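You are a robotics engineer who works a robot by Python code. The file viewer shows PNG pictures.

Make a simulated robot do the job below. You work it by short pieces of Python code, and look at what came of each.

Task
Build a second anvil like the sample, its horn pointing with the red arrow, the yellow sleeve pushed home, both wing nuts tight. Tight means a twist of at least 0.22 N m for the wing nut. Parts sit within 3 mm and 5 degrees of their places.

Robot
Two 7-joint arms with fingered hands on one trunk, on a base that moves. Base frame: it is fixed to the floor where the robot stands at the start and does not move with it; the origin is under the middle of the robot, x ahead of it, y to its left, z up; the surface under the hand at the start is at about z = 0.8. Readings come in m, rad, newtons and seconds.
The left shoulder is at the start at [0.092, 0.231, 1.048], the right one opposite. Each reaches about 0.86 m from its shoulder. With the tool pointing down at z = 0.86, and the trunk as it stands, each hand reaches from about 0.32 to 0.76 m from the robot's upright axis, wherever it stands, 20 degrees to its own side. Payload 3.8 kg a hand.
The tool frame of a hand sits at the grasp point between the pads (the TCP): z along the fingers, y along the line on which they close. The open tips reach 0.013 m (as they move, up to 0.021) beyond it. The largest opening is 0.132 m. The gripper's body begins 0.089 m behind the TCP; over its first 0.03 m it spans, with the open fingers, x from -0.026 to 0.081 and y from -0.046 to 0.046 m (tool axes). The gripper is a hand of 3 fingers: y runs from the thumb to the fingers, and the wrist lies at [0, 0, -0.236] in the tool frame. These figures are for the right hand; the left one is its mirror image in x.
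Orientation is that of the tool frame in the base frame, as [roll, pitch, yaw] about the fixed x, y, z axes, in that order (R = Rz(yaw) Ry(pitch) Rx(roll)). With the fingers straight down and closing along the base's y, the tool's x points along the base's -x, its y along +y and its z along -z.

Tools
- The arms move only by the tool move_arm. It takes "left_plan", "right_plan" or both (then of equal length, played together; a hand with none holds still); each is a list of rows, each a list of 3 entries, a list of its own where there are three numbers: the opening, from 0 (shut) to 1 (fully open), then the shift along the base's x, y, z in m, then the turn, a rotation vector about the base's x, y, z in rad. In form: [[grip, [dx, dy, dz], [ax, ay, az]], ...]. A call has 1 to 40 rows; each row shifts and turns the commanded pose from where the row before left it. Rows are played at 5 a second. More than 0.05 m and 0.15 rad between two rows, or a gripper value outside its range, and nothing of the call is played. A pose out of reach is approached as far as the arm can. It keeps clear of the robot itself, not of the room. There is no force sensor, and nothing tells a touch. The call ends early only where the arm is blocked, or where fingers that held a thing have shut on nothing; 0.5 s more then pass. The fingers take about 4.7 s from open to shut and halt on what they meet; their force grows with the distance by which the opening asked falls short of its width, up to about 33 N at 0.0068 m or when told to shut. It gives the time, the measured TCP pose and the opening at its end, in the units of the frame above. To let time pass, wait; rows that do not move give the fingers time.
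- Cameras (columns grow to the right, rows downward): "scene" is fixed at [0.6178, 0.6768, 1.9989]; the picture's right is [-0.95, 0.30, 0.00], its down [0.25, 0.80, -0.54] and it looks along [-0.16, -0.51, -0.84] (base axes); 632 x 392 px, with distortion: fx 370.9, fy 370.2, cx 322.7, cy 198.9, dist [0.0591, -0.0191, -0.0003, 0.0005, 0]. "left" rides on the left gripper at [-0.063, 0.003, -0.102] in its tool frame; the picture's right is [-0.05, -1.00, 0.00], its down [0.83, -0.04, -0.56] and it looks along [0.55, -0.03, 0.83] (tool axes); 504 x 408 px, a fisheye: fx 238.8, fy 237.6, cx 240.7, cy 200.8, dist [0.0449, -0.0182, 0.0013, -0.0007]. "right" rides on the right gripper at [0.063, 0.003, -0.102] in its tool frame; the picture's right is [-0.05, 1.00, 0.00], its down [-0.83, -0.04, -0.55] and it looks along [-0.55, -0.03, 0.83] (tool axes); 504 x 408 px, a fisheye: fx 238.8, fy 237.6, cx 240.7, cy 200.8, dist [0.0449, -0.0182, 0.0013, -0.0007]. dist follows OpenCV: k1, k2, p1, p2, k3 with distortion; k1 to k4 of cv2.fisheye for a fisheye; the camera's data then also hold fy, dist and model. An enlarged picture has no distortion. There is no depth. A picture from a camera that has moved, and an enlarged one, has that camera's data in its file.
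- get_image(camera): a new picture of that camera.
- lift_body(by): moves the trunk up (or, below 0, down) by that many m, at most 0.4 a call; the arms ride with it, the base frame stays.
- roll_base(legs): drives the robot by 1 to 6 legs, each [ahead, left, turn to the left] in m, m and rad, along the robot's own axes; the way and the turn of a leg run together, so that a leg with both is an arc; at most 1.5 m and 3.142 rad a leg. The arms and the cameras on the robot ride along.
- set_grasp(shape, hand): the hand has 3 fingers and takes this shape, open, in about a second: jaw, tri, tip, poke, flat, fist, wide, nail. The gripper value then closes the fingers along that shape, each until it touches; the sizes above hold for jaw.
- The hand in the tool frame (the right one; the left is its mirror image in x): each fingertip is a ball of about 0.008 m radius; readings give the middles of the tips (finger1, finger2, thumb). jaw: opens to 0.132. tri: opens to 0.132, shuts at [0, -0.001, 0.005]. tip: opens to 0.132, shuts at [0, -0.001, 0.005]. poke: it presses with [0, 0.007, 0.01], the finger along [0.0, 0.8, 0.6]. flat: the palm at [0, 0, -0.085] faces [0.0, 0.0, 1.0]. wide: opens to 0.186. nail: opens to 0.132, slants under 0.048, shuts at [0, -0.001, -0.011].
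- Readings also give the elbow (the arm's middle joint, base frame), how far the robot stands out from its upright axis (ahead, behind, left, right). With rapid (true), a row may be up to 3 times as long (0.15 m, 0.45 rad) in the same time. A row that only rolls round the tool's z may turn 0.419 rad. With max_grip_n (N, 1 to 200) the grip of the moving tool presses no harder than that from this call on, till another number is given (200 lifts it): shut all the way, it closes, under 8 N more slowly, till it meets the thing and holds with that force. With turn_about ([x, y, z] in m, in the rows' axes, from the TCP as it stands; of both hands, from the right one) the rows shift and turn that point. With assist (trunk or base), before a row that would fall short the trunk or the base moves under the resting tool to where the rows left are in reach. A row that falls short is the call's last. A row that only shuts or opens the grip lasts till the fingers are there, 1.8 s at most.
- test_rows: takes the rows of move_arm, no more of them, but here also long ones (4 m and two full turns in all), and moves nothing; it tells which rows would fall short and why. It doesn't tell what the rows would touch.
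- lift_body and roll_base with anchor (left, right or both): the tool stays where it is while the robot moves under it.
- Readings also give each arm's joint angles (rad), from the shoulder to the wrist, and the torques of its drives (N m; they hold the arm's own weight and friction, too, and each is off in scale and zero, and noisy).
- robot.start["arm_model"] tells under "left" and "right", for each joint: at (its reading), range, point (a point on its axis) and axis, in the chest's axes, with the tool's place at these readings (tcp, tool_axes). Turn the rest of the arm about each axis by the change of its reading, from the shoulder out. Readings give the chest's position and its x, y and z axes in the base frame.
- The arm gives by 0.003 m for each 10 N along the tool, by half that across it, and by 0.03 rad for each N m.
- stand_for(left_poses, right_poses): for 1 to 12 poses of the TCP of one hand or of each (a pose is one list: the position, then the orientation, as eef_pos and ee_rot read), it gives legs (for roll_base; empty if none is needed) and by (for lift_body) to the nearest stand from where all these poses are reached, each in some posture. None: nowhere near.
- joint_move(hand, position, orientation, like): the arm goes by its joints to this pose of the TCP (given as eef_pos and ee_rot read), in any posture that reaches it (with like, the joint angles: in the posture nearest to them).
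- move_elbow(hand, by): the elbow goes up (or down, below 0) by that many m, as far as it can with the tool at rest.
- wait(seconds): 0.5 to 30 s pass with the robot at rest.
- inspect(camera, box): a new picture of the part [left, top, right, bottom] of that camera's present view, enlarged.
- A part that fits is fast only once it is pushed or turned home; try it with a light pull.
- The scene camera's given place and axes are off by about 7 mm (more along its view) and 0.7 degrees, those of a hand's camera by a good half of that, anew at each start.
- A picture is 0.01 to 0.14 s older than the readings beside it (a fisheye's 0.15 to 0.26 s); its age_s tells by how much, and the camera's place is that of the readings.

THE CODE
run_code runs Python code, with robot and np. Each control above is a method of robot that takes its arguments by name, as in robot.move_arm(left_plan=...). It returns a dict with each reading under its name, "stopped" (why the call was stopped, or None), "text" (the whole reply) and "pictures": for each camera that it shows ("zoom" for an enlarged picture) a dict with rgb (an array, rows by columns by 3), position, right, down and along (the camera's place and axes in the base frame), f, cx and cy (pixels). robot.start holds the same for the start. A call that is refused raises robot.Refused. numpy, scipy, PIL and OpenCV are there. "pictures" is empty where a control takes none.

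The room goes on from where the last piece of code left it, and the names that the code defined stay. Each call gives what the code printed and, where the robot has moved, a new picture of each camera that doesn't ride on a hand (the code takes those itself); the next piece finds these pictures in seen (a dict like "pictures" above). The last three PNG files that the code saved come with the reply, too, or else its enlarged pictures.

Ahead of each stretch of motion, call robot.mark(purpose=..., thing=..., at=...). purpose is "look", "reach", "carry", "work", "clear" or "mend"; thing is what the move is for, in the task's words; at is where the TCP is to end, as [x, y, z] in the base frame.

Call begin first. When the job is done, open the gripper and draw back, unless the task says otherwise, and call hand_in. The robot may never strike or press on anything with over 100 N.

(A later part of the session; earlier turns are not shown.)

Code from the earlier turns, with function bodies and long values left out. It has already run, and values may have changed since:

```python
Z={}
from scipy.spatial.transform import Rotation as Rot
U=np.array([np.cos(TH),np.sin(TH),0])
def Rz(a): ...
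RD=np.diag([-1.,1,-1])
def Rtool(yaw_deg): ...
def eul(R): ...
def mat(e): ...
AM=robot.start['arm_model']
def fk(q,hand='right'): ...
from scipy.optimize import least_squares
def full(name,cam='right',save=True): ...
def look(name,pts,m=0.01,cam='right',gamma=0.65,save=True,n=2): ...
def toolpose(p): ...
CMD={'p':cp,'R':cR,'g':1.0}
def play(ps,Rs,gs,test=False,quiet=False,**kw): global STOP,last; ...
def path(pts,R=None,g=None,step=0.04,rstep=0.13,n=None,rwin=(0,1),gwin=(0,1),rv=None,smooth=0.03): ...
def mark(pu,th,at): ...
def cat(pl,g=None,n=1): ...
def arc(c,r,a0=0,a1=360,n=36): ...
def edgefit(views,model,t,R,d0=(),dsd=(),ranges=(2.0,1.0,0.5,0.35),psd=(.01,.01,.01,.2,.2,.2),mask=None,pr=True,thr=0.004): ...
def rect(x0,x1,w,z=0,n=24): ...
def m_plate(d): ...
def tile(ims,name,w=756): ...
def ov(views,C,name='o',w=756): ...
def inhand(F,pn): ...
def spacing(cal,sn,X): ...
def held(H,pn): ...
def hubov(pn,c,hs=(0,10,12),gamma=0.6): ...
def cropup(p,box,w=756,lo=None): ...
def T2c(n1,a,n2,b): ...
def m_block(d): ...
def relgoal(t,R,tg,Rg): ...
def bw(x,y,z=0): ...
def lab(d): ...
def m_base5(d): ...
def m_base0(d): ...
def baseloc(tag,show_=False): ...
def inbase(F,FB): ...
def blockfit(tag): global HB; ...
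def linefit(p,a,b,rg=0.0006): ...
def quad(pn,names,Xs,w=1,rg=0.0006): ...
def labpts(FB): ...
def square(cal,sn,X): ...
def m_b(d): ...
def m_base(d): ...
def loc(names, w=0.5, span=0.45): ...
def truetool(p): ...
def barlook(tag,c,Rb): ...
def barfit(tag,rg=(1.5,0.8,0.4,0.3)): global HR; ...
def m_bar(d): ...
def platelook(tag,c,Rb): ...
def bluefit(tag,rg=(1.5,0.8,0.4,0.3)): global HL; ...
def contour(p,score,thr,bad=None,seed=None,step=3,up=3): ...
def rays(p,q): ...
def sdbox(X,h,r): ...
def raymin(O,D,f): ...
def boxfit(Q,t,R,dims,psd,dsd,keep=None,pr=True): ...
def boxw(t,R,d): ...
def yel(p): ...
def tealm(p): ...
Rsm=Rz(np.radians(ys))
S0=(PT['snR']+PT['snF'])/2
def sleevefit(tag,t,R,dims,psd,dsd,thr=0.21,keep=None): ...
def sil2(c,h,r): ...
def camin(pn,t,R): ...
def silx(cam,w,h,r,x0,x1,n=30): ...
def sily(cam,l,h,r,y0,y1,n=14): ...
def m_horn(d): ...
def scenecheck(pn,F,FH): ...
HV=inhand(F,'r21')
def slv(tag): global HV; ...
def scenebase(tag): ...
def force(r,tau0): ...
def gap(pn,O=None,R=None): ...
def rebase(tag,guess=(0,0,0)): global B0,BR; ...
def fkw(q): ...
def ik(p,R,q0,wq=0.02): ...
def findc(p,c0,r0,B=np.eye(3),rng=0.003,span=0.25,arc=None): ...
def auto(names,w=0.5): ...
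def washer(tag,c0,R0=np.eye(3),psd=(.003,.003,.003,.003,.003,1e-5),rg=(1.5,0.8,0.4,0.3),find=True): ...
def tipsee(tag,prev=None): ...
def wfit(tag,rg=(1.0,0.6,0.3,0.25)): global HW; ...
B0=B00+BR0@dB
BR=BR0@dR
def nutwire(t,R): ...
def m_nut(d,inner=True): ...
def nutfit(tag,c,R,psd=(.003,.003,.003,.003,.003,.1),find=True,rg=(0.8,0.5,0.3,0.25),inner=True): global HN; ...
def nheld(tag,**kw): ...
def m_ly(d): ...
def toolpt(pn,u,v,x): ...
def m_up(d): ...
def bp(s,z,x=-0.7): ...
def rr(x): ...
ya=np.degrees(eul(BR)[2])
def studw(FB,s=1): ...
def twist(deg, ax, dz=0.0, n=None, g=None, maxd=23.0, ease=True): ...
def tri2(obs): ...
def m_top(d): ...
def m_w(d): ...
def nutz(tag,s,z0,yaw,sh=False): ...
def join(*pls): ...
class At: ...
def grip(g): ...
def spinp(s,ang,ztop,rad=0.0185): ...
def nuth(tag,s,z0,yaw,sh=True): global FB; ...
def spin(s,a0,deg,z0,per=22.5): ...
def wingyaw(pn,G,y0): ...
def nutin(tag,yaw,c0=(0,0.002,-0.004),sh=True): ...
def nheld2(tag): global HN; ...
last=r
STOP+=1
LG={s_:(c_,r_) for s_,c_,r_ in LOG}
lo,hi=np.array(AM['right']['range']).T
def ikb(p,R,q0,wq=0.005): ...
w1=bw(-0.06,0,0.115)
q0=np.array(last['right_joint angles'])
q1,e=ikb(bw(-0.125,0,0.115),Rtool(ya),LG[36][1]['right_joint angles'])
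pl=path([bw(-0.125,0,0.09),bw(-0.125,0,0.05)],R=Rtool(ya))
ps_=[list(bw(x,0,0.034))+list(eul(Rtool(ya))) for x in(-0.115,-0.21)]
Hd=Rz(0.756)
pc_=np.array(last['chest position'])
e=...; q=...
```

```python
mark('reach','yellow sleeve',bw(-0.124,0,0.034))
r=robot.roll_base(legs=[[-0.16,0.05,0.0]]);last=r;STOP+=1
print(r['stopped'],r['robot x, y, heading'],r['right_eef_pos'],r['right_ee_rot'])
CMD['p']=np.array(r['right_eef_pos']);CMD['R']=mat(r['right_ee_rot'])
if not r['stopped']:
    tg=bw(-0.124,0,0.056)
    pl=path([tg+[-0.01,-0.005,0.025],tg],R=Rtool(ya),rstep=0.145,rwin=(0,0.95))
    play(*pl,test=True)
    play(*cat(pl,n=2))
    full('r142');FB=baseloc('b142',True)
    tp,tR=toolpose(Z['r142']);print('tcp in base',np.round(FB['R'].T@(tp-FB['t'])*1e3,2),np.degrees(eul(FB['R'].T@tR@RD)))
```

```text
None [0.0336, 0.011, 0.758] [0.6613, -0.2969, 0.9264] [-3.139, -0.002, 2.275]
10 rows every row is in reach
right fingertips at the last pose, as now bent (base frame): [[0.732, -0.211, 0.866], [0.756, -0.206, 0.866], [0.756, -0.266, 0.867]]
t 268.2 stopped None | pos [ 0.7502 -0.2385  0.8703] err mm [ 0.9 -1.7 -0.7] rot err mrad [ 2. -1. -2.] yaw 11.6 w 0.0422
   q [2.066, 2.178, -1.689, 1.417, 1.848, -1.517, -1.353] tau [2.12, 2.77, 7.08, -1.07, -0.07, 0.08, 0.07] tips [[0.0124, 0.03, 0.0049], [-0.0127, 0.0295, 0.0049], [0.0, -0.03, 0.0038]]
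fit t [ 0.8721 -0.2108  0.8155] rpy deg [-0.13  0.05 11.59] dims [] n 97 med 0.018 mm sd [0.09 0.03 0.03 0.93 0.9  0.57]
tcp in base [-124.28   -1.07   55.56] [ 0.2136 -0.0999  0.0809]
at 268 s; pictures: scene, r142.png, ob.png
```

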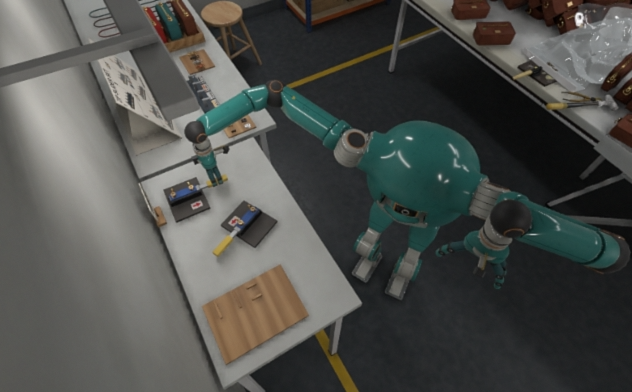

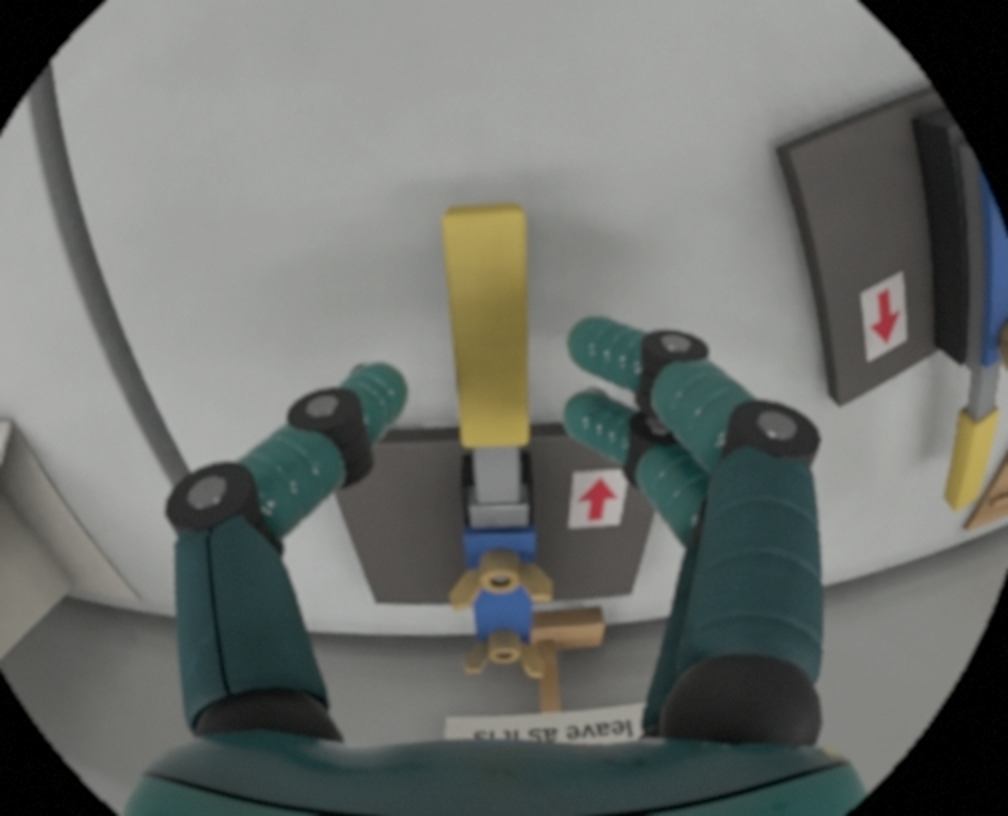

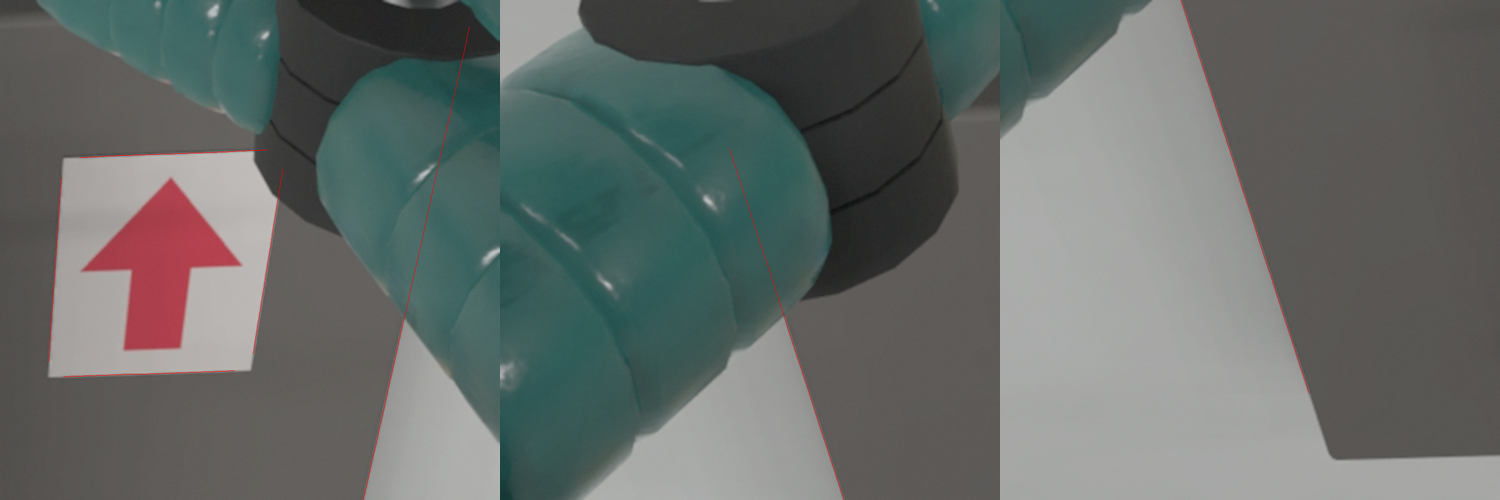

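```python
tg=CMD['p']+BR@[-0.002,0.0009,-0.023]
pl=cat(path([tg],g=0.25,n=4),n=1);pl=cat(pl,g=0.0,n=2)
play(*pl,max_grip_n=20);tau0=np.array(last['right_joint torques'])
HV=(RD@np.array([-0.002,0,-0.0048]),RD.copy())
F,FB=slv('143');PH=CMD['p'].copy();FH0=inbase(F,FB)
mark('work','yellow sleeve',PH)
play(*path([PH+BR@[-0.003,0,0]],n=3));force(last,tau0)
F,FB=slv('144')
```

```text
t 270.4 stopped None | pos [ 0.7476 -0.2367  0.8487] err mm [ 0.4 -0.4  0.7] rot err mrad [ 4. -0. -2.] yaw 11.6 w 0.0173
   q [2.044, 2.178, -1.74, 1.443, 1.866, -1.442, -1.349] tau [2.39, 3.22, 7.12, -1.42, -0.08, 0.09, 0.02] tips [[0.0127, 0.0171, 0.0054], [-0.0117, 0.0172, 0.0059], [0.0001, -0.0167, 0.0034]]
box t [ 0.7463 -0.2366  0.8421] rpy [-0.84  0.24 11.37] dims [78.2 22.3 16.   1.9] n 289 303 med 0.030 sd [0.05 0.04 0.12 6.68 3.21 0.74 0.01 0.01 0.01 0.01]
in hand t mm [-2.85  0.03 -5.85] rpy [-1.04  0.39 -0.27]
fit t [ 0.872  -0.2109  0.8147] rpy deg [ 0.07 -0.07 11.68] dims [] n 99 med 0.018 mm sd [0.09 0.03 0.03 0.83 0.87 0.64]
in base mm [-128.21    0.31   27.6 ] rpy [-0.92  0.31 -0.3 ]
in base mm [-128.21    0.31   27.6 ] rpy [-0.92  0.31 -0.3 ]
t 271.2 stopped None | pos [ 0.7454 -0.2376  0.8482] err mm [ 1.1 -0.7  0.2] rot err mrad [ 4. -2. -2.] yaw 11.6 w 0.0174
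   q [2.042, 2.187, -1.738, 1.457, 1.864, -1.44, -1.344] tau [2.05, 3.0, 7.77, -1.42, -0.11, 0.03, 0.0] tips [[0.0127, 0.0171, 0.0054], [-0.0122, 0.0166, 0.0046], [0.0001, -0.0167, 0.0034]]
push N (base axes) [-0.2 -0.1  0.9]
box t [ 0.7427 -0.2379  0.8438] rpy [-1.5   0.39 11.22] dims [78.2 22.3 16.   1.9] n 289 300 med 0.029 sd [0.05 0.04 0.12 6.55 3.17 0.72 0.01 0.01 0.01 0.01]
in hand t mm [-2.84  0.28 -5.69] rpy [-1.65  0.49 -0.34]
fit t [ 0.8703 -0.212   0.8163] rpy deg [-0.02 -0.05 11.65] dims [] n 101 med 0.019 mm sd [0.1  0.03 0.03 0.88 0.91 0.65]
in base mm [-130.19    0.43   27.6 ] rpy [-1.48  0.44 -0.43]
at 271 s; pictures: scene, o.png
```

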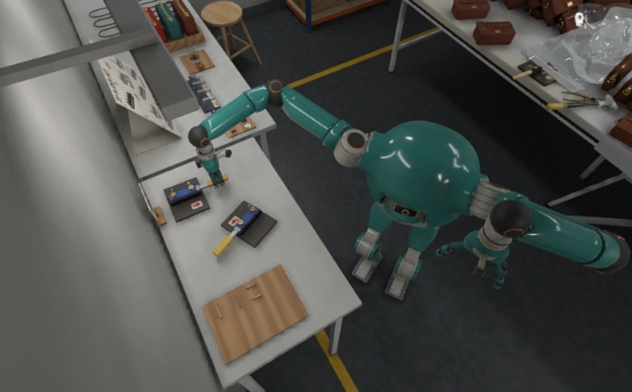

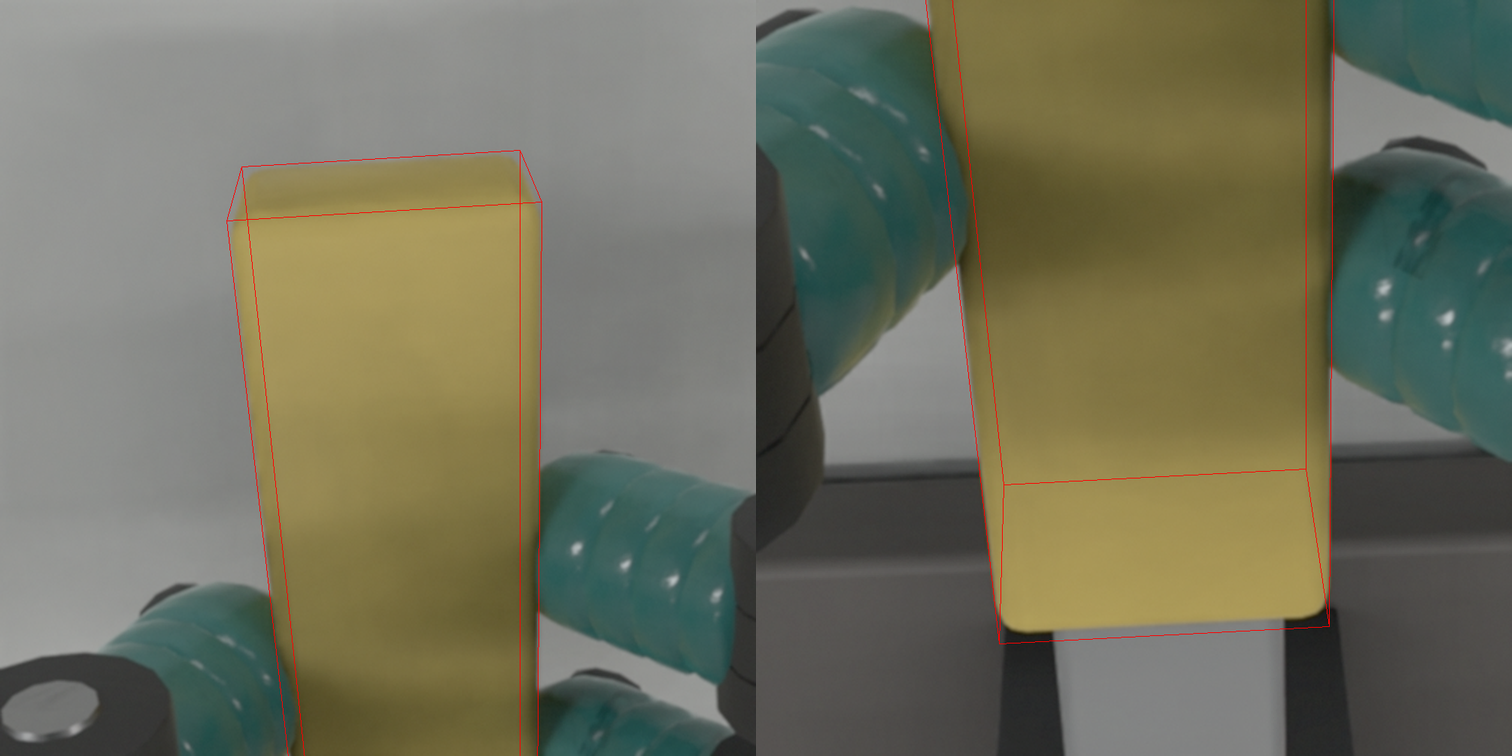

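```python
tg=PH+BR@[-0.088,-0.0003,0.0003]
mark('work','yellow sleeve',tg)
pl=path([tg],R=Rz(np.radians(0.3))@CMD['R'],step=0.013);play(*pl,test=True)
play(*cat(pl,n=2));force(last,tau0)
F,FB=slv('145')
m=FB['R'].T@(F['t']+F['R']@[0.0391,0,0]-FB['t']);print('mouth',np.round(m*1e3,2))
look('tip145',[FB['t']+FB['R']@[-0.17,0,0.03]],0.018)
```

```text
9 rows every row is in reach
right fingertips at the last pose, as now bent (base frame): [[0.646, -0.24, 0.843], [0.67, -0.235, 0.843], [0.665, -0.271, 0.843]]
t 273.7 stopped None | pos [ 0.6602 -0.256   0.8475] err mm [-0.9 -1.6 -0.8] rot err mrad [ 4. -2. -1.] yaw 12.0 w 0.0174
   q [2.032, 2.452, -1.709, 1.813, 1.813, -1.436, -1.255] tau [-0.79, 1.79, 6.63, -1.34, 0.0, 0.03, 0.01] tips [[0.0127, 0.0171, 0.0054], [-0.0122, 0.0166, 0.0046], [0.0001, -0.0167, 0.0034]]
push N (base axes) [-0.3  0.1 -4.7]
box t [ 0.6599 -0.2534  0.8424] rpy [-1.61  0.3  11.73] dims [78.2 22.3 16.   1.9] n 287 302 med 0.015 sd [0.05 0.03 0.12 5.52 3.08 0.59 0.01 0.01 0.01 0.01]
in hand t mm [-2.82  0.31 -5.71] rpy [-1.73  0.54 -0.37]
fit t [ 0.8728 -0.2099  0.8152] rpy deg [-0.09  0.03 11.63] dims [] n 133 med 0.022 mm sd [0.09 0.03 0.02 0.63 0.51 0.34]
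in base mm [-217.28    0.23   27.12] rpy [-1.53  0.28  0.1 ]
mouth [-178.19    0.3    26.93]
at 274 s; pictures: scene, o.png, tip145.png
```

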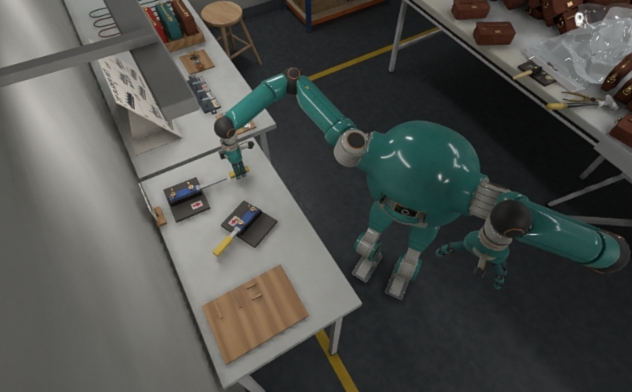

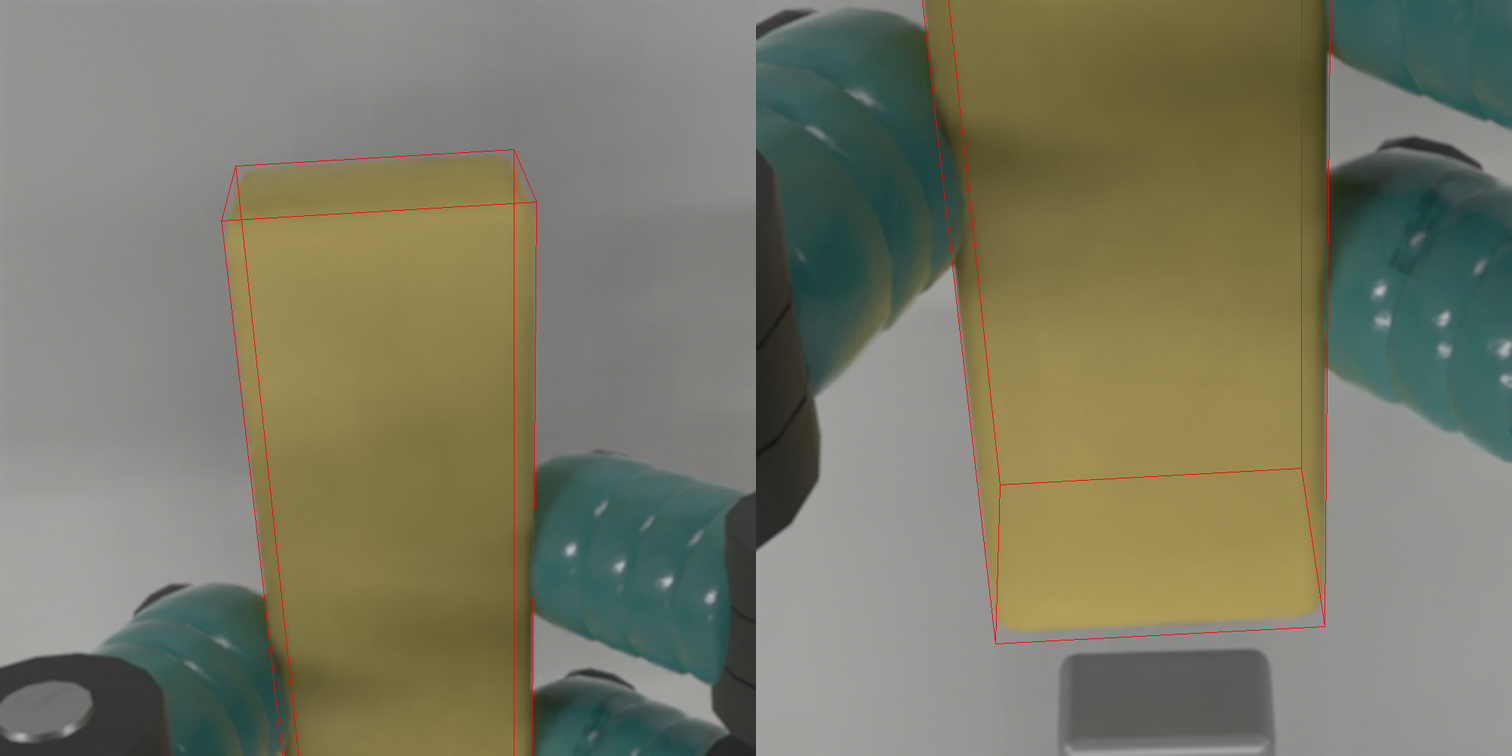

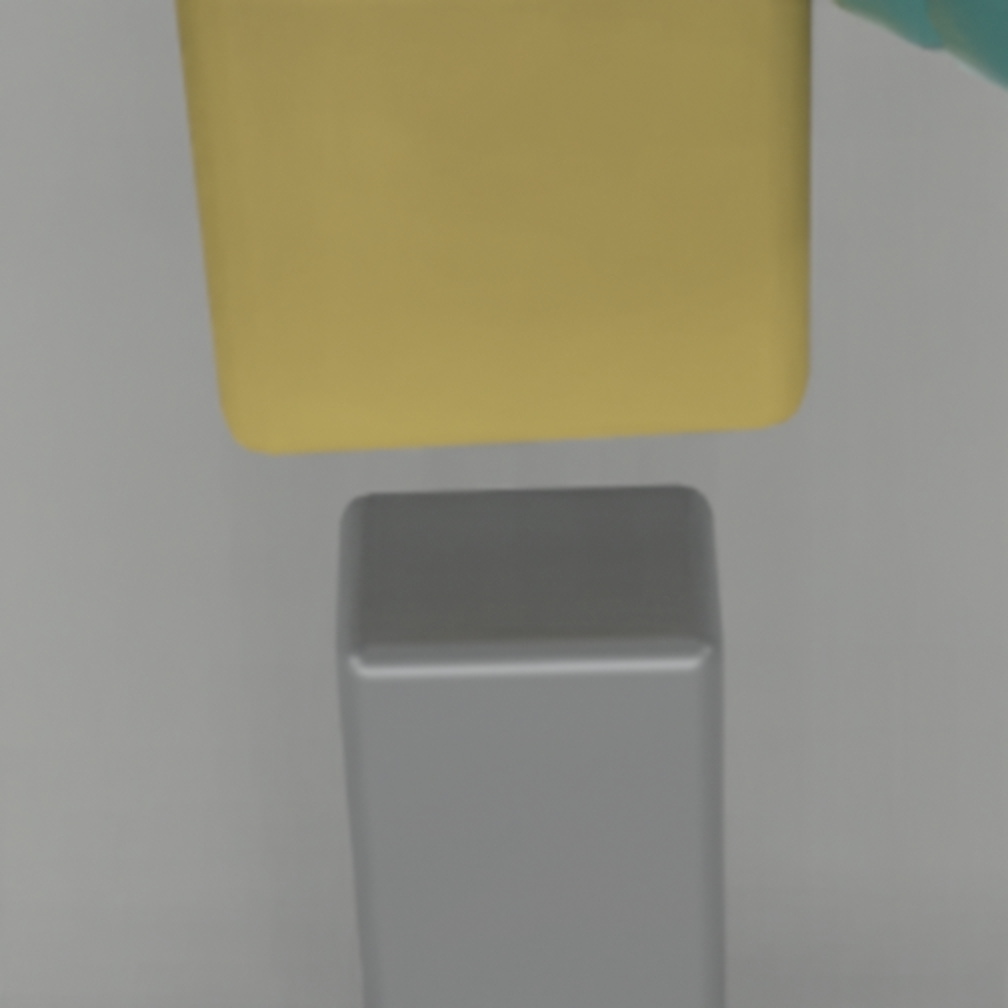

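```python
mark('work','yellow sleeve',PH)
D=BR@Rot.from_euler('xyz',[1.2,-0.2,-0.1],degrees=True).as_matrix()@BR.T
sc_=CMD['p']+CMD['R']@HV[0];p1=sc_+D@(CMD['p']-sc_)+BR@[0,-0.0002,0.0006]
pl=path([p1+BR@[0.005,0,0],p1+BR@[0.017,0,0]],R=D@CMD['R'],n=7,rwin=(0,0.3),smooth=0.002)
tau1=np.array(last['right_joint torques'])
play(*pl);fo=force(last,tau1)
F,FB=slv('146')
```

```text
t 275.4 stopped None | pos [ 0.6788 -0.2515  0.8479] err mm [ 1.  -0.2 -1. ] rot err mrad [-2. -3.  3.] yaw 12.1 w 0.0174
   q [2.037, 2.403, -1.716, 1.742, 1.836, -1.433, -1.283] tau [-1.15, 1.35, 7.72, -1.41, -0.03, 0.15, -0.02] tips [[0.0127, 0.0171, 0.0054], [-0.0122, 0.0166, 0.0046], [0.0001, -0.0167, 0.0034]]
push N (base axes) [0.5 0.1 1.5]
box t [ 0.6752 -0.2516  0.8418] rpy [-0.71  0.35 11.73] dims [78.2 22.3 16.   1.9] n 287 301 med 0.016 sd [0.05 0.03 0.12 5.59 3.07 0.59 0.01 0.01 0.01 0.01]
in hand t mm [-2.82  0.31 -5.71] rpy [-1.71  0.63 -0.37]
fit t [ 0.8718 -0.2117  0.8138] rpy deg [-0.11  0.04 11.58] dims [] n 132 med 0.022 mm sd [0.09 0.03 0.02 0.65 0.52 0.35]
in base mm [-200.6     0.35   27.77] rpy [-0.59  0.31  0.15]
at 275 s; pictures: scene, o.png
```

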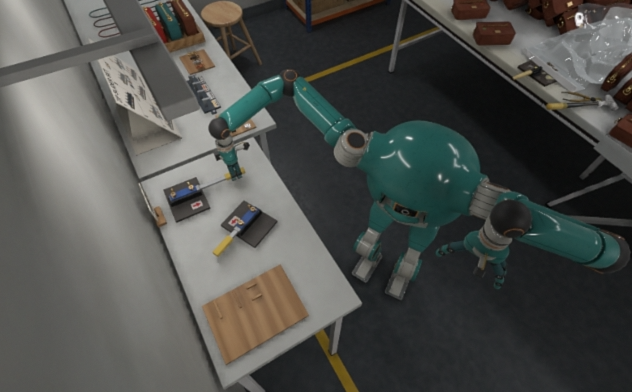

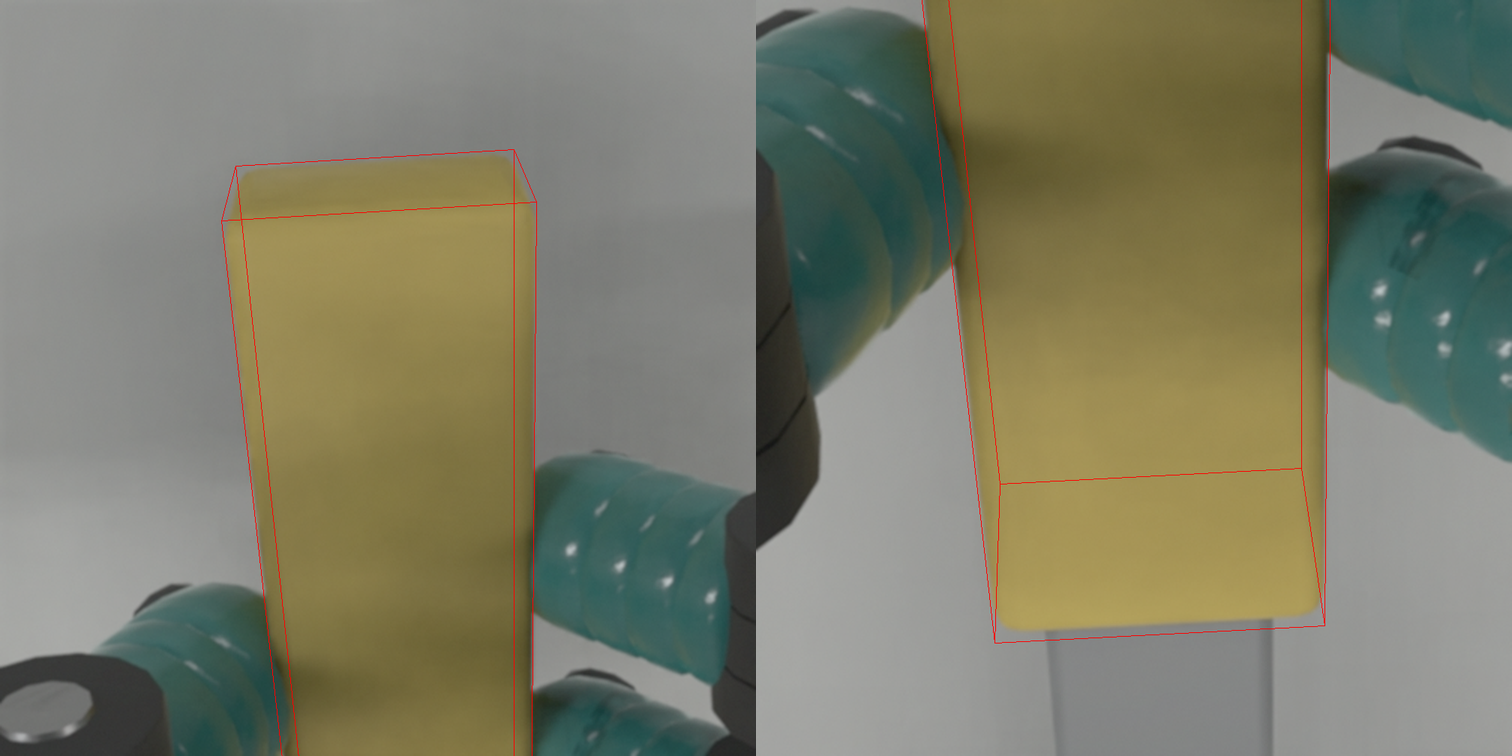

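```python
PS=CMD['p']+BR@[0.0724,-0.0002,0.0001]
pl=path([PS-BR@[0.001,0,0]],step=0.011)
with At(pl): pl=join(pl,cat(path([PS+BR@[0.0055,0,0]],n=4),n=2))
play(*pl);fo=force(last,tau0)
rebase('147');F,FB=slv('147')
```

```text
t 278.4 stopped None | pos [ 0.7502 -0.2375  0.8476] err mm [-3.9 -1.8 -1.4] rot err mrad [ 3. 10.  3.] yaw 12.1 w 0.0174
   q [2.025, 2.166, -1.74, 1.41, 1.901, -1.436, -1.384] tau [4.76, 1.05, 9.48, -3.0, -0.74, 2.91, 0.07] tips [[0.0127, 0.0171, 0.0054], [-0.0122, 0.0166, 0.0046], [0.0001, -0.0167, 0.0034]]
push N (base axes) [12.3 -0.5 -0.7]
base now [ 4.11 -0.07  0.  ] 0.09943671544631247
box t [ 0.7459 -0.2367  0.8436] rpy [-0.26  0.28 11.75] dims [78.2 22.3 16.   1.9] n 289 303 med 0.025 sd [0.05 0.04 0.12 6.72 3.2  0.74 0.01 0.01 0.01 0.01]
in hand t mm [-3.65  0.28 -5.65] rpy [-1.62  0.14 -0.36]
fit t [ 0.8713 -0.2101  0.8163] rpy deg [-0.06 -0.05 11.72] dims [] n 98 med 0.020 mm sd [0.09 0.03 0.03 0.84 0.94 0.67]
in base mm [-128.16   -0.61   27.43] rpy [-0.2   0.33  0.03]
at 278 s; pictures: scene, o.png
```

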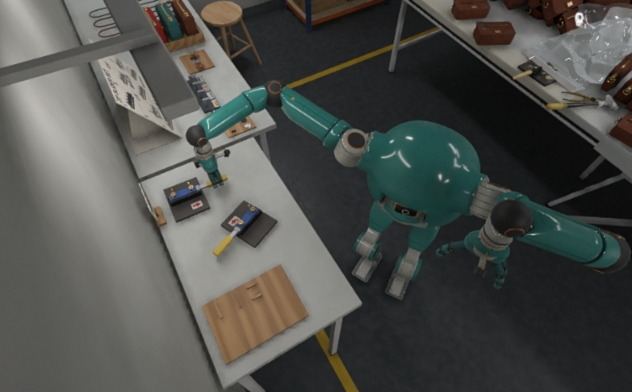

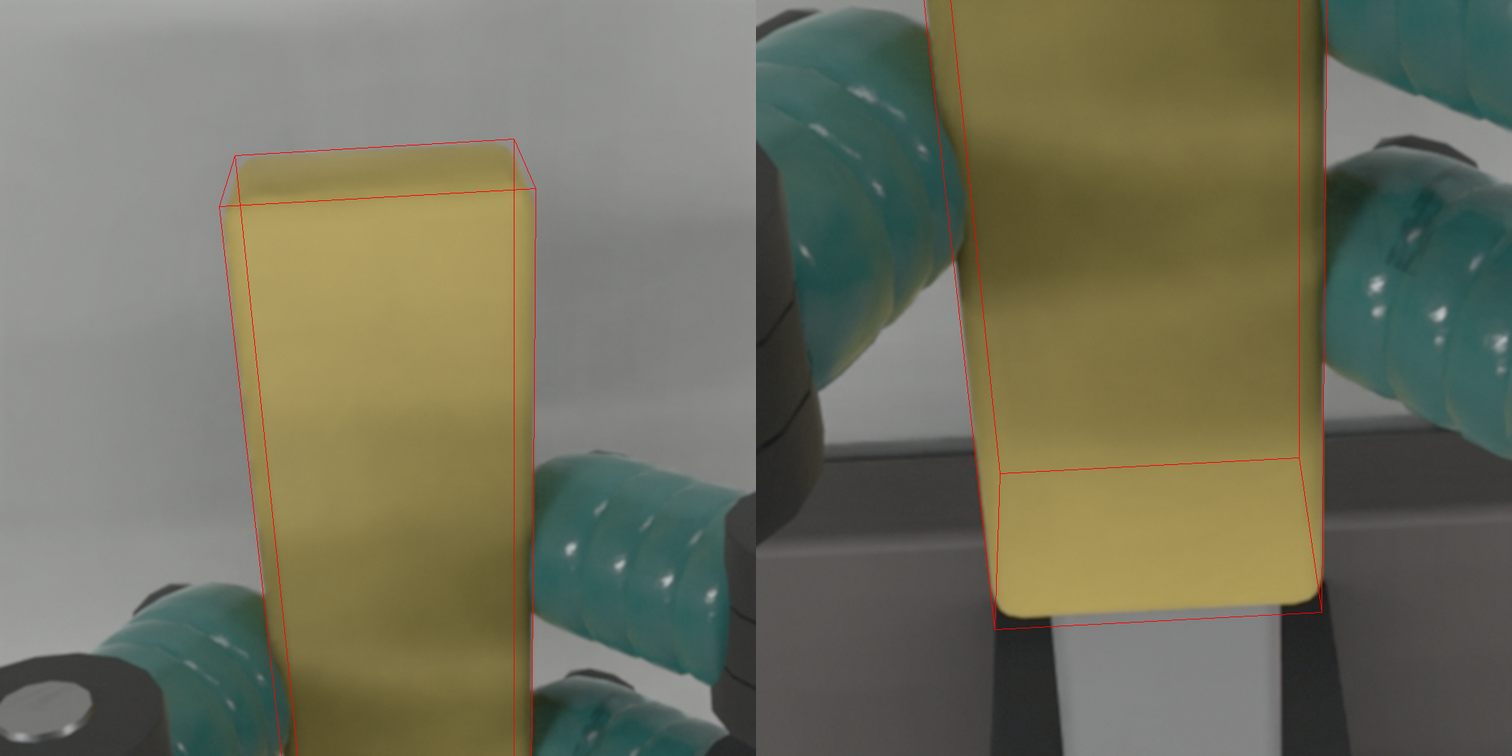

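```python
play(*path([PS+BR@[-0.002,0.0004,0]],n=4));fo=force(last,tau0)
F,FB=slv('148')
```

```text
t 279.5 stopped None | pos [ 0.7475 -0.2363  0.8477] err mm [ 0.8  0.5 -1.3] rot err mrad [3. 0. 4.] yaw 12.1 w 0.0178
   q [2.023, 2.183, -1.733, 1.438, 1.894, -1.428, -1.374] tau [2.04, 3.71, 7.14, -0.94, 0.11, -0.01, 0.07] tips [[0.0127, 0.0171, 0.0054], [-0.0123, 0.0157, 0.005], [0.0001, -0.0167, 0.0034]]
push N (base axes) [-0.7  0.6 -0.2]
box t [ 0.7452 -0.2362  0.8425] rpy [ 0.02 -0.06 11.64] dims [78.2 22.3 16.   1.9] n 284 298 med 0.028 sd [0.05 0.04 0.12 6.7  3.22 0.75 0.01 0.01 0.01 0.01]
in hand t mm [-2.89  0.08 -5.59] rpy [-1.29  0.33 -0.44]
fit t [ 0.8709 -0.2109  0.8151] rpy deg [-0.08 -0.09 11.59] dims [] n 100 med 0.029 mm sd [0.09 0.03 0.03 0.82 0.83 0.57]
in base mm [-128.21    0.37   27.65] rpy [0.09 0.03 0.05]
at 280 s; pictures: scene, o.png
```

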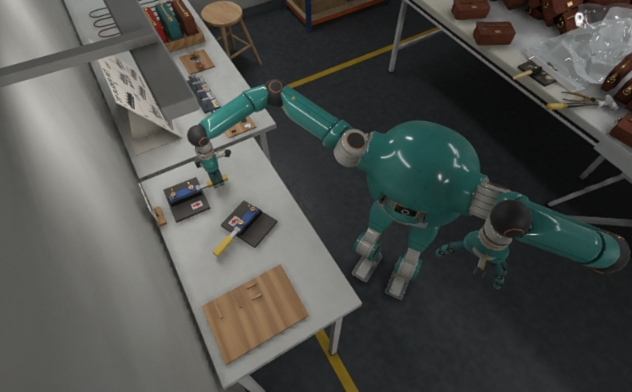

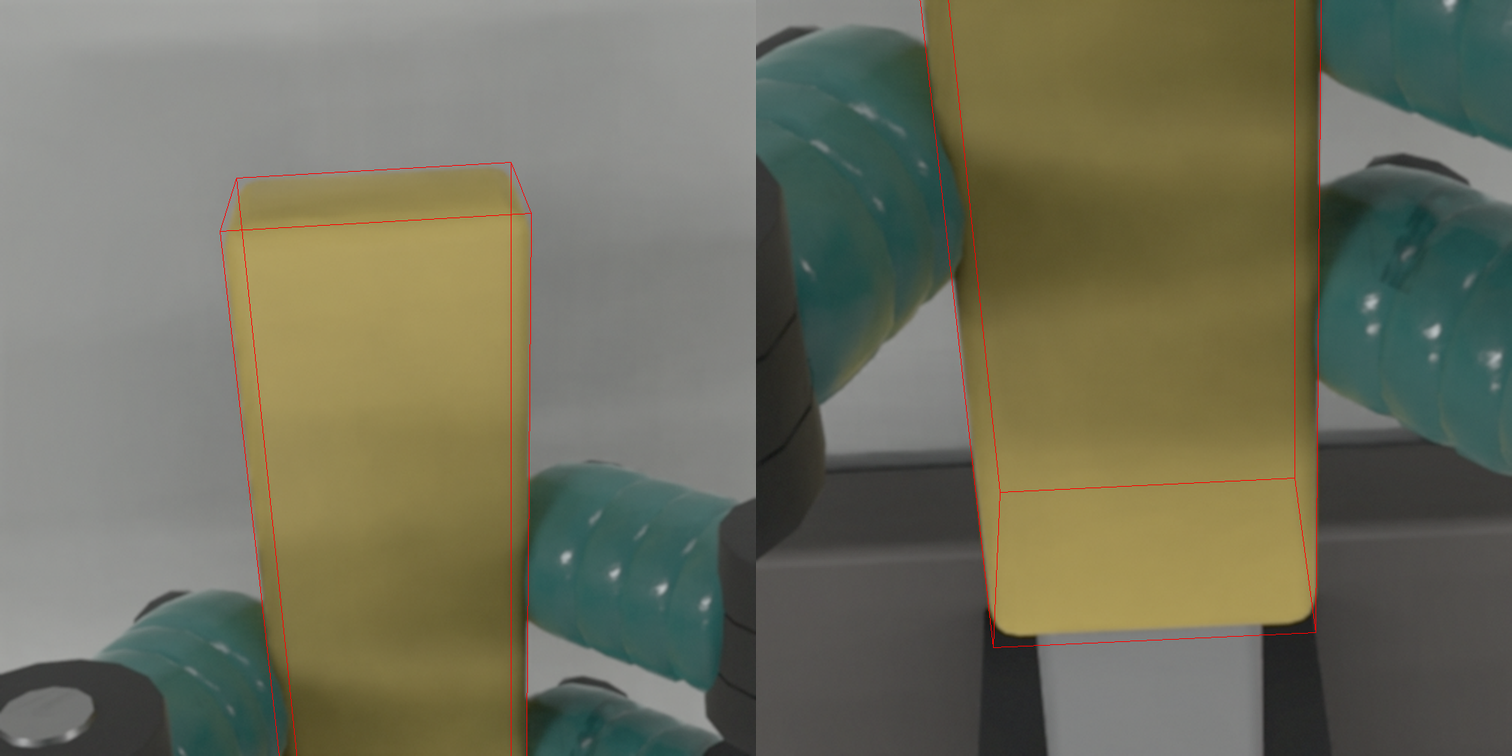

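```python
play(*path([PS+BR@[-0.0045,0.0001,0]],n=3));fo=force(last,tau0)
F,FB=slv('149')
```

```text
t 280.4 stopped None | pos [ 0.7448 -0.2376  0.8496] err mm [0.5 0.  0.6] rot err mrad [ 3. -1.  2.] yaw 12.0 w 0.0178
   q [2.021, 2.194, -1.731, 1.452, 1.892, -1.426, -1.37] tau [1.96, 3.43, 7.01, -1.14, -0.14, 0.04, 0.05] tips [[0.0127, 0.0171, 0.0054], [-0.0114, 0.0163, 0.0051], [0.0001, -0.0167, 0.0034]]
push N (base axes) [-0.2 -0.2 -0.9]
box t [ 0.7426 -0.2378  0.8422] rpy [ 0.2  -0.26 11.72] dims [78.2 22.3 16.   1.9] n 287 298 med 0.023 sd [0.05 0.04 0.12 6.65 3.2  0.72 0.01 0.01 0.01 0.01]
in hand t mm [-2.88  0.11 -5.51] rpy [-1.21  0.09 -0.42]
fit t [ 0.8713 -0.211   0.8148] rpy deg [ 0.03 -0.05 11.73] dims [] n 105 med 0.023 mm sd [0.09 0.03 0.03 0.78 0.81 0.58]
in base mm [-131.41   -0.03   27.57] rpy [ 0.17 -0.21 -0.01]
at 280 s; pictures: scene, o.png
```

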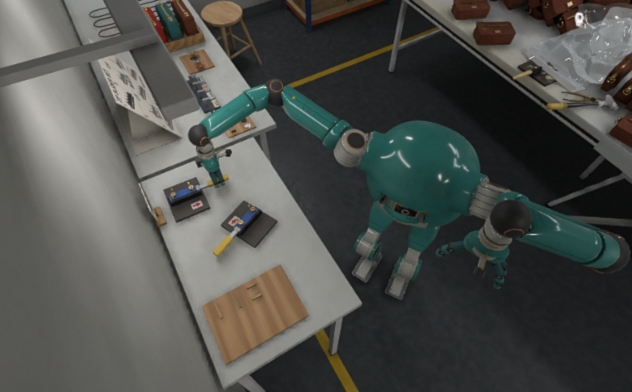

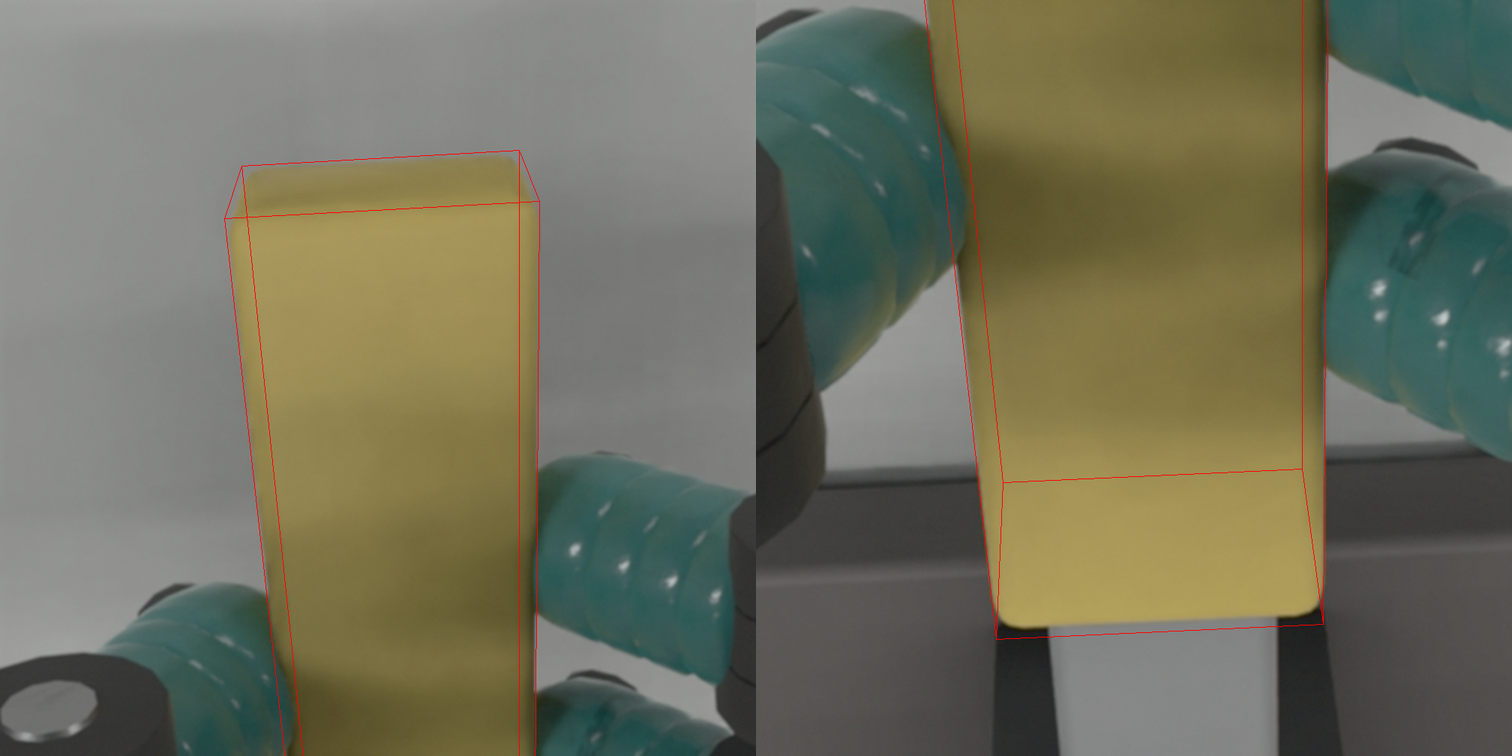

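```python
play(*cat(path([PS+BR@[0.0012,0.0002,0]],n=4),n=1));fo=force(last,tau0)
F,FB=slv('150');t_,e_=inbase(F,FB)
if abs(t_[0]+0.1282)<0.0005:
    w1=bw(-0.19,0.02,0.19)
    mark('clear','yellow sleeve',w1)
    pl=grip(0.3)
    with At(pl): pl=join(pl,path([CMD['p']+[0,0,0.05],w1],g=0.6,step=0.03,gwin=(0,0.05)))
    play(*pl)
    rebase('151')
    look('g151',[bw(-0.2,0,0.03),bw(0.05,0,0.03)],0.01,cam='scene',n=4);gap('g151')
    Rs2=Rsm@Rz(np.pi)
    look('gs151',[S0+Rs2@[-0.2,0,0.03],S0+Rs2@[0.05,0,0.03]],0.01,cam='scene',n=4);gap('gs151',S0,Rs2)
    for s,yy in((1,-94),(-1,-71)): G=nutz('151'+'nf'[s>0],s,0.05,yy)
    look('h151',[bw(-0.17,0,0.03),bw(0.06,0,0.05)],0.03,n=3)
```

```text
t 281.5 stopped None | pos [ 0.7486 -0.2364  0.8478] err mm [-1.3 -0.  -1.2] rot err mrad [2. 2. 2.] yaw 12.0 w 0.0178
   q [2.019, 2.176, -1.731, 1.429, 1.897, -1.428, -1.375] tau [2.73, 2.62, 7.89, -1.32, -0.17, 0.76, 0.03] tips [[0.0127, 0.0171, 0.0054], [-0.0114, 0.0163, 0.0051], [0.0001, -0.0167, 0.0034]]
push N (base axes) [ 2.8  0.3 -0.7]
box t [ 0.745  -0.2365  0.8428] rpy [ 0.19  0.12 11.56] dims [78.2 22.3 16.   1.9] n 284 299 med 0.027 sd [0.05 0.04 0.12 6.63 3.21 0.74 0.01 0.01 0.01 0.01]
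in hand t mm [-3.06  0.07 -5.53] rpy [-1.22  0.29 -0.48]
fit t [ 0.8707 -0.2113  0.8153] rpy deg [-0.01  0.02 11.63] dims [] n 102 med 0.020 mm sd [0.08 0.03 0.03 0.77 0.81 0.58]
in base mm [-128.21    0.67   27.44] rpy [ 0.2   0.1  -0.08]
in base mm [-128.21    0.67   27.44] rpy [ 0.2   0.1  -0.08]
t 285.2 stopped None | pos [ 0.6817 -0.23    1.004 ] err mm [ 1.   0.5 -1. ] rot err mrad [3. 0. 2.] yaw 12.0 w 0.0781
   q [1.991, 2.304, -1.211, 1.543, 1.892, -1.899, -1.236] tau [0.96, 2.63, 6.79, -0.84, 0.03, 0.06, -0.02] tips [[0.0127, 0.0473, 0.0053], [-0.0125, 0.0474, 0.0055], [-0.0003, -0.049, 0.0043]]
base now [ 4.11 -0.06  0.  ] 0.09001879102094985
g151 mouth,shoulder,blue,end [ -89.01  -58.95  -48.38 -167.66] mouth-blue -40.63
gs151 mouth,shoulder,blue,end [ -90.46  -59.44  -48.92 -169.26] mouth-blue -41.53
nut top (scene) [32.99 -0.   50.23]
nut top (scene) [-33.02  -0.    50.11]
at 285 s; pictures: scene, g151.png, gs151.png, h151.png
```

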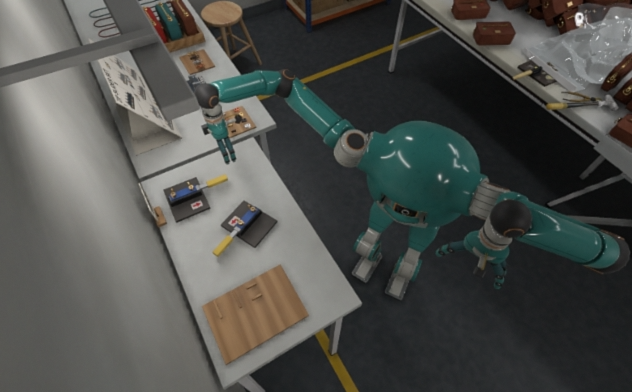

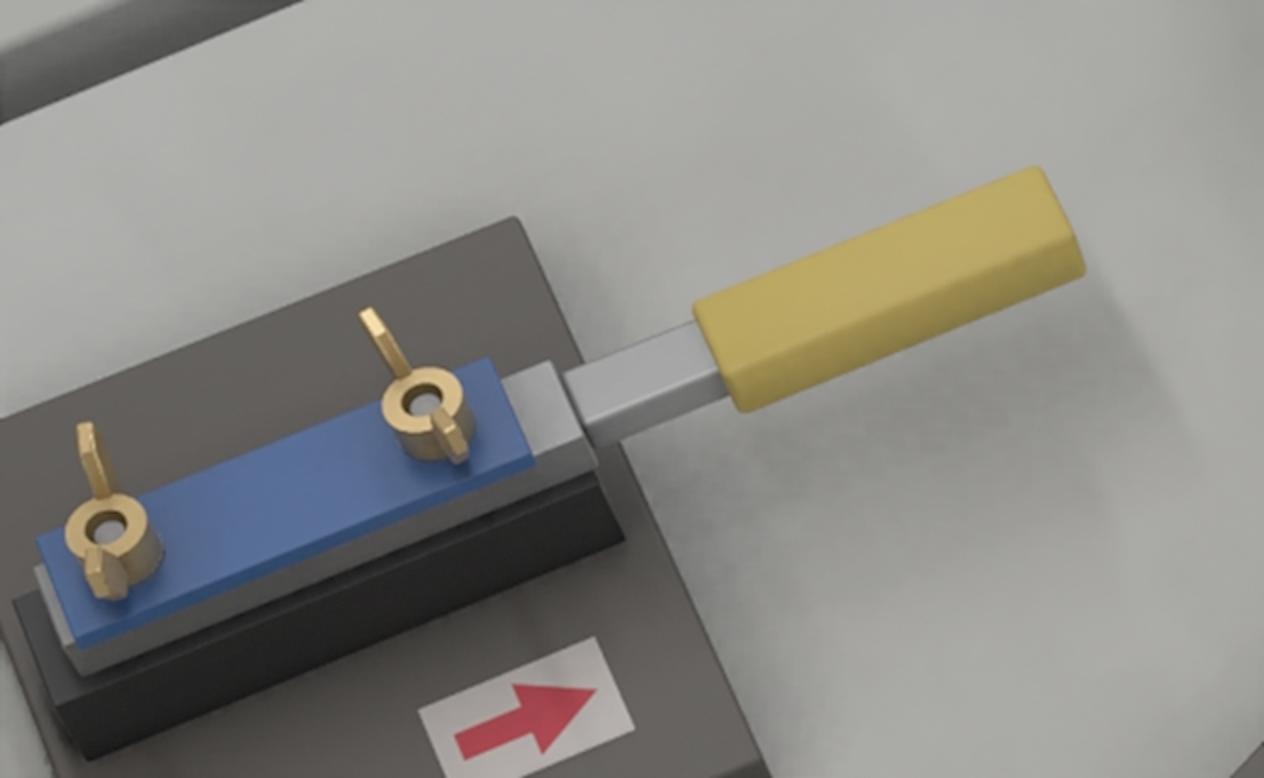

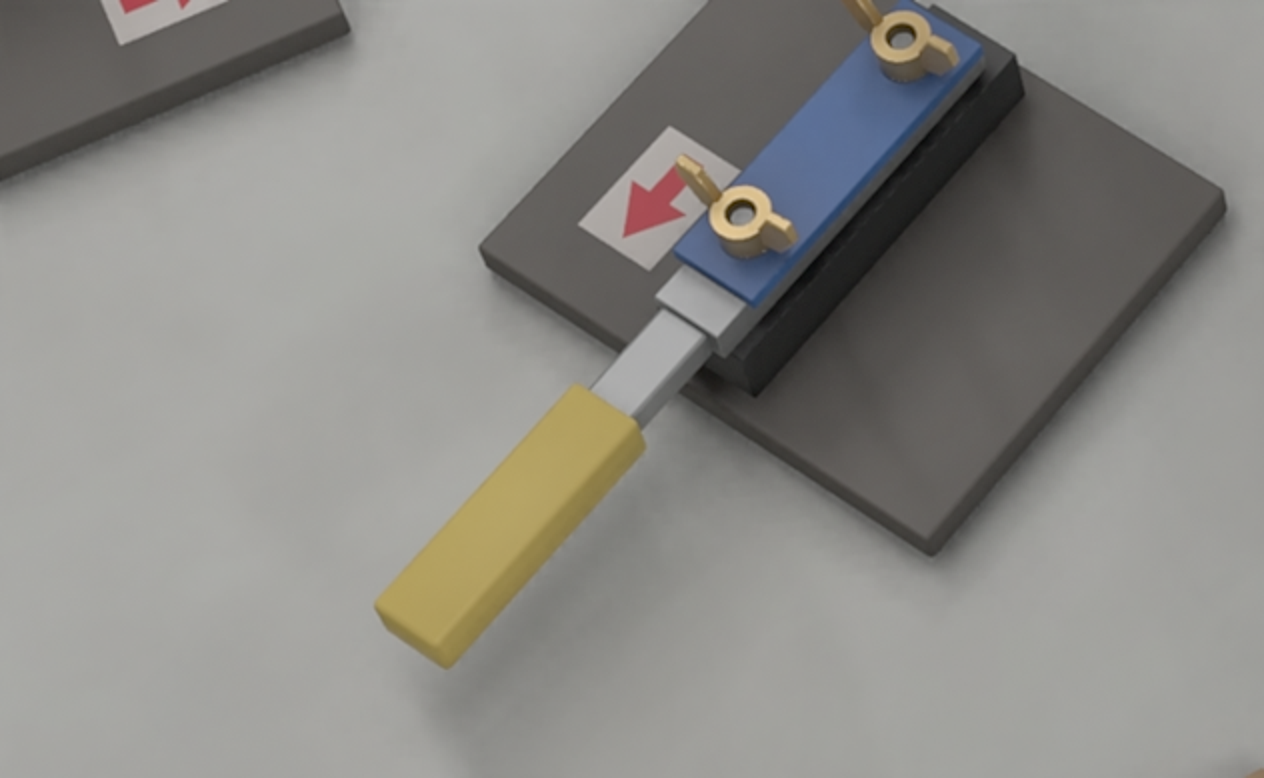

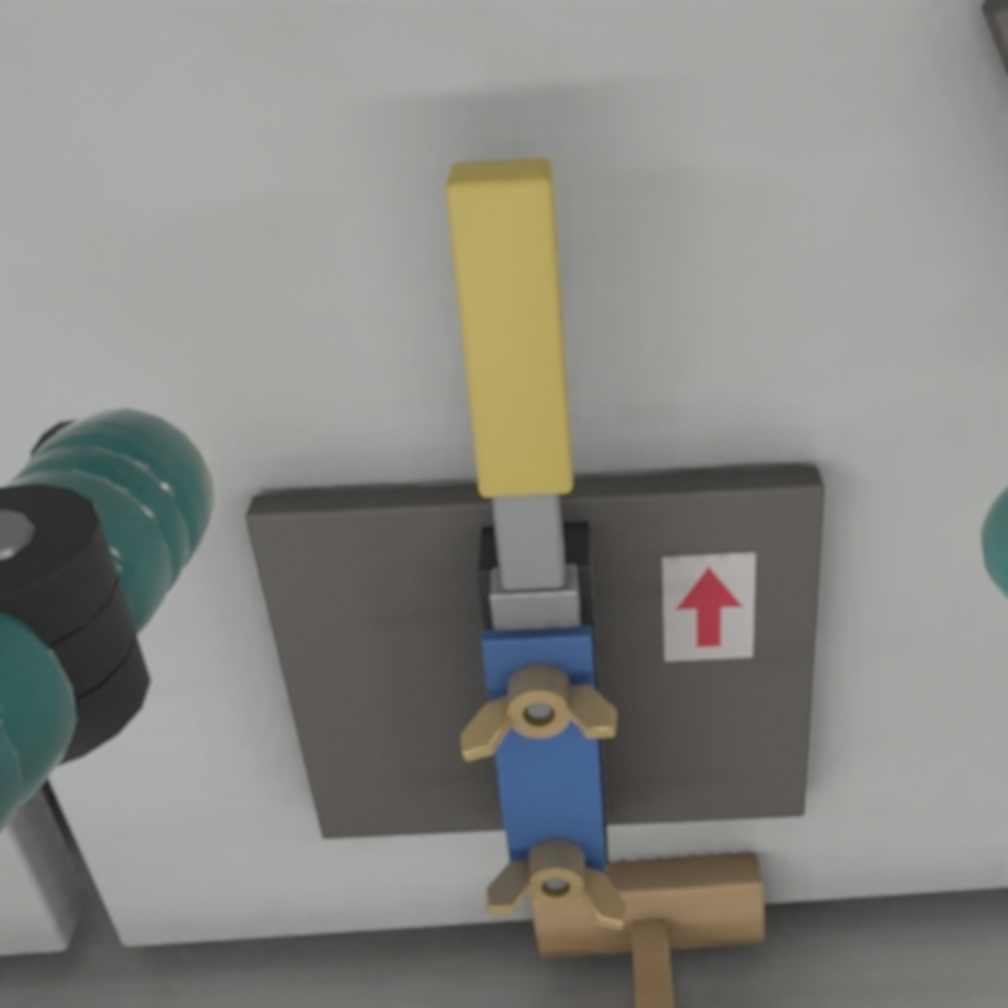

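Request:
hand_in()

```text
Handed in.
```

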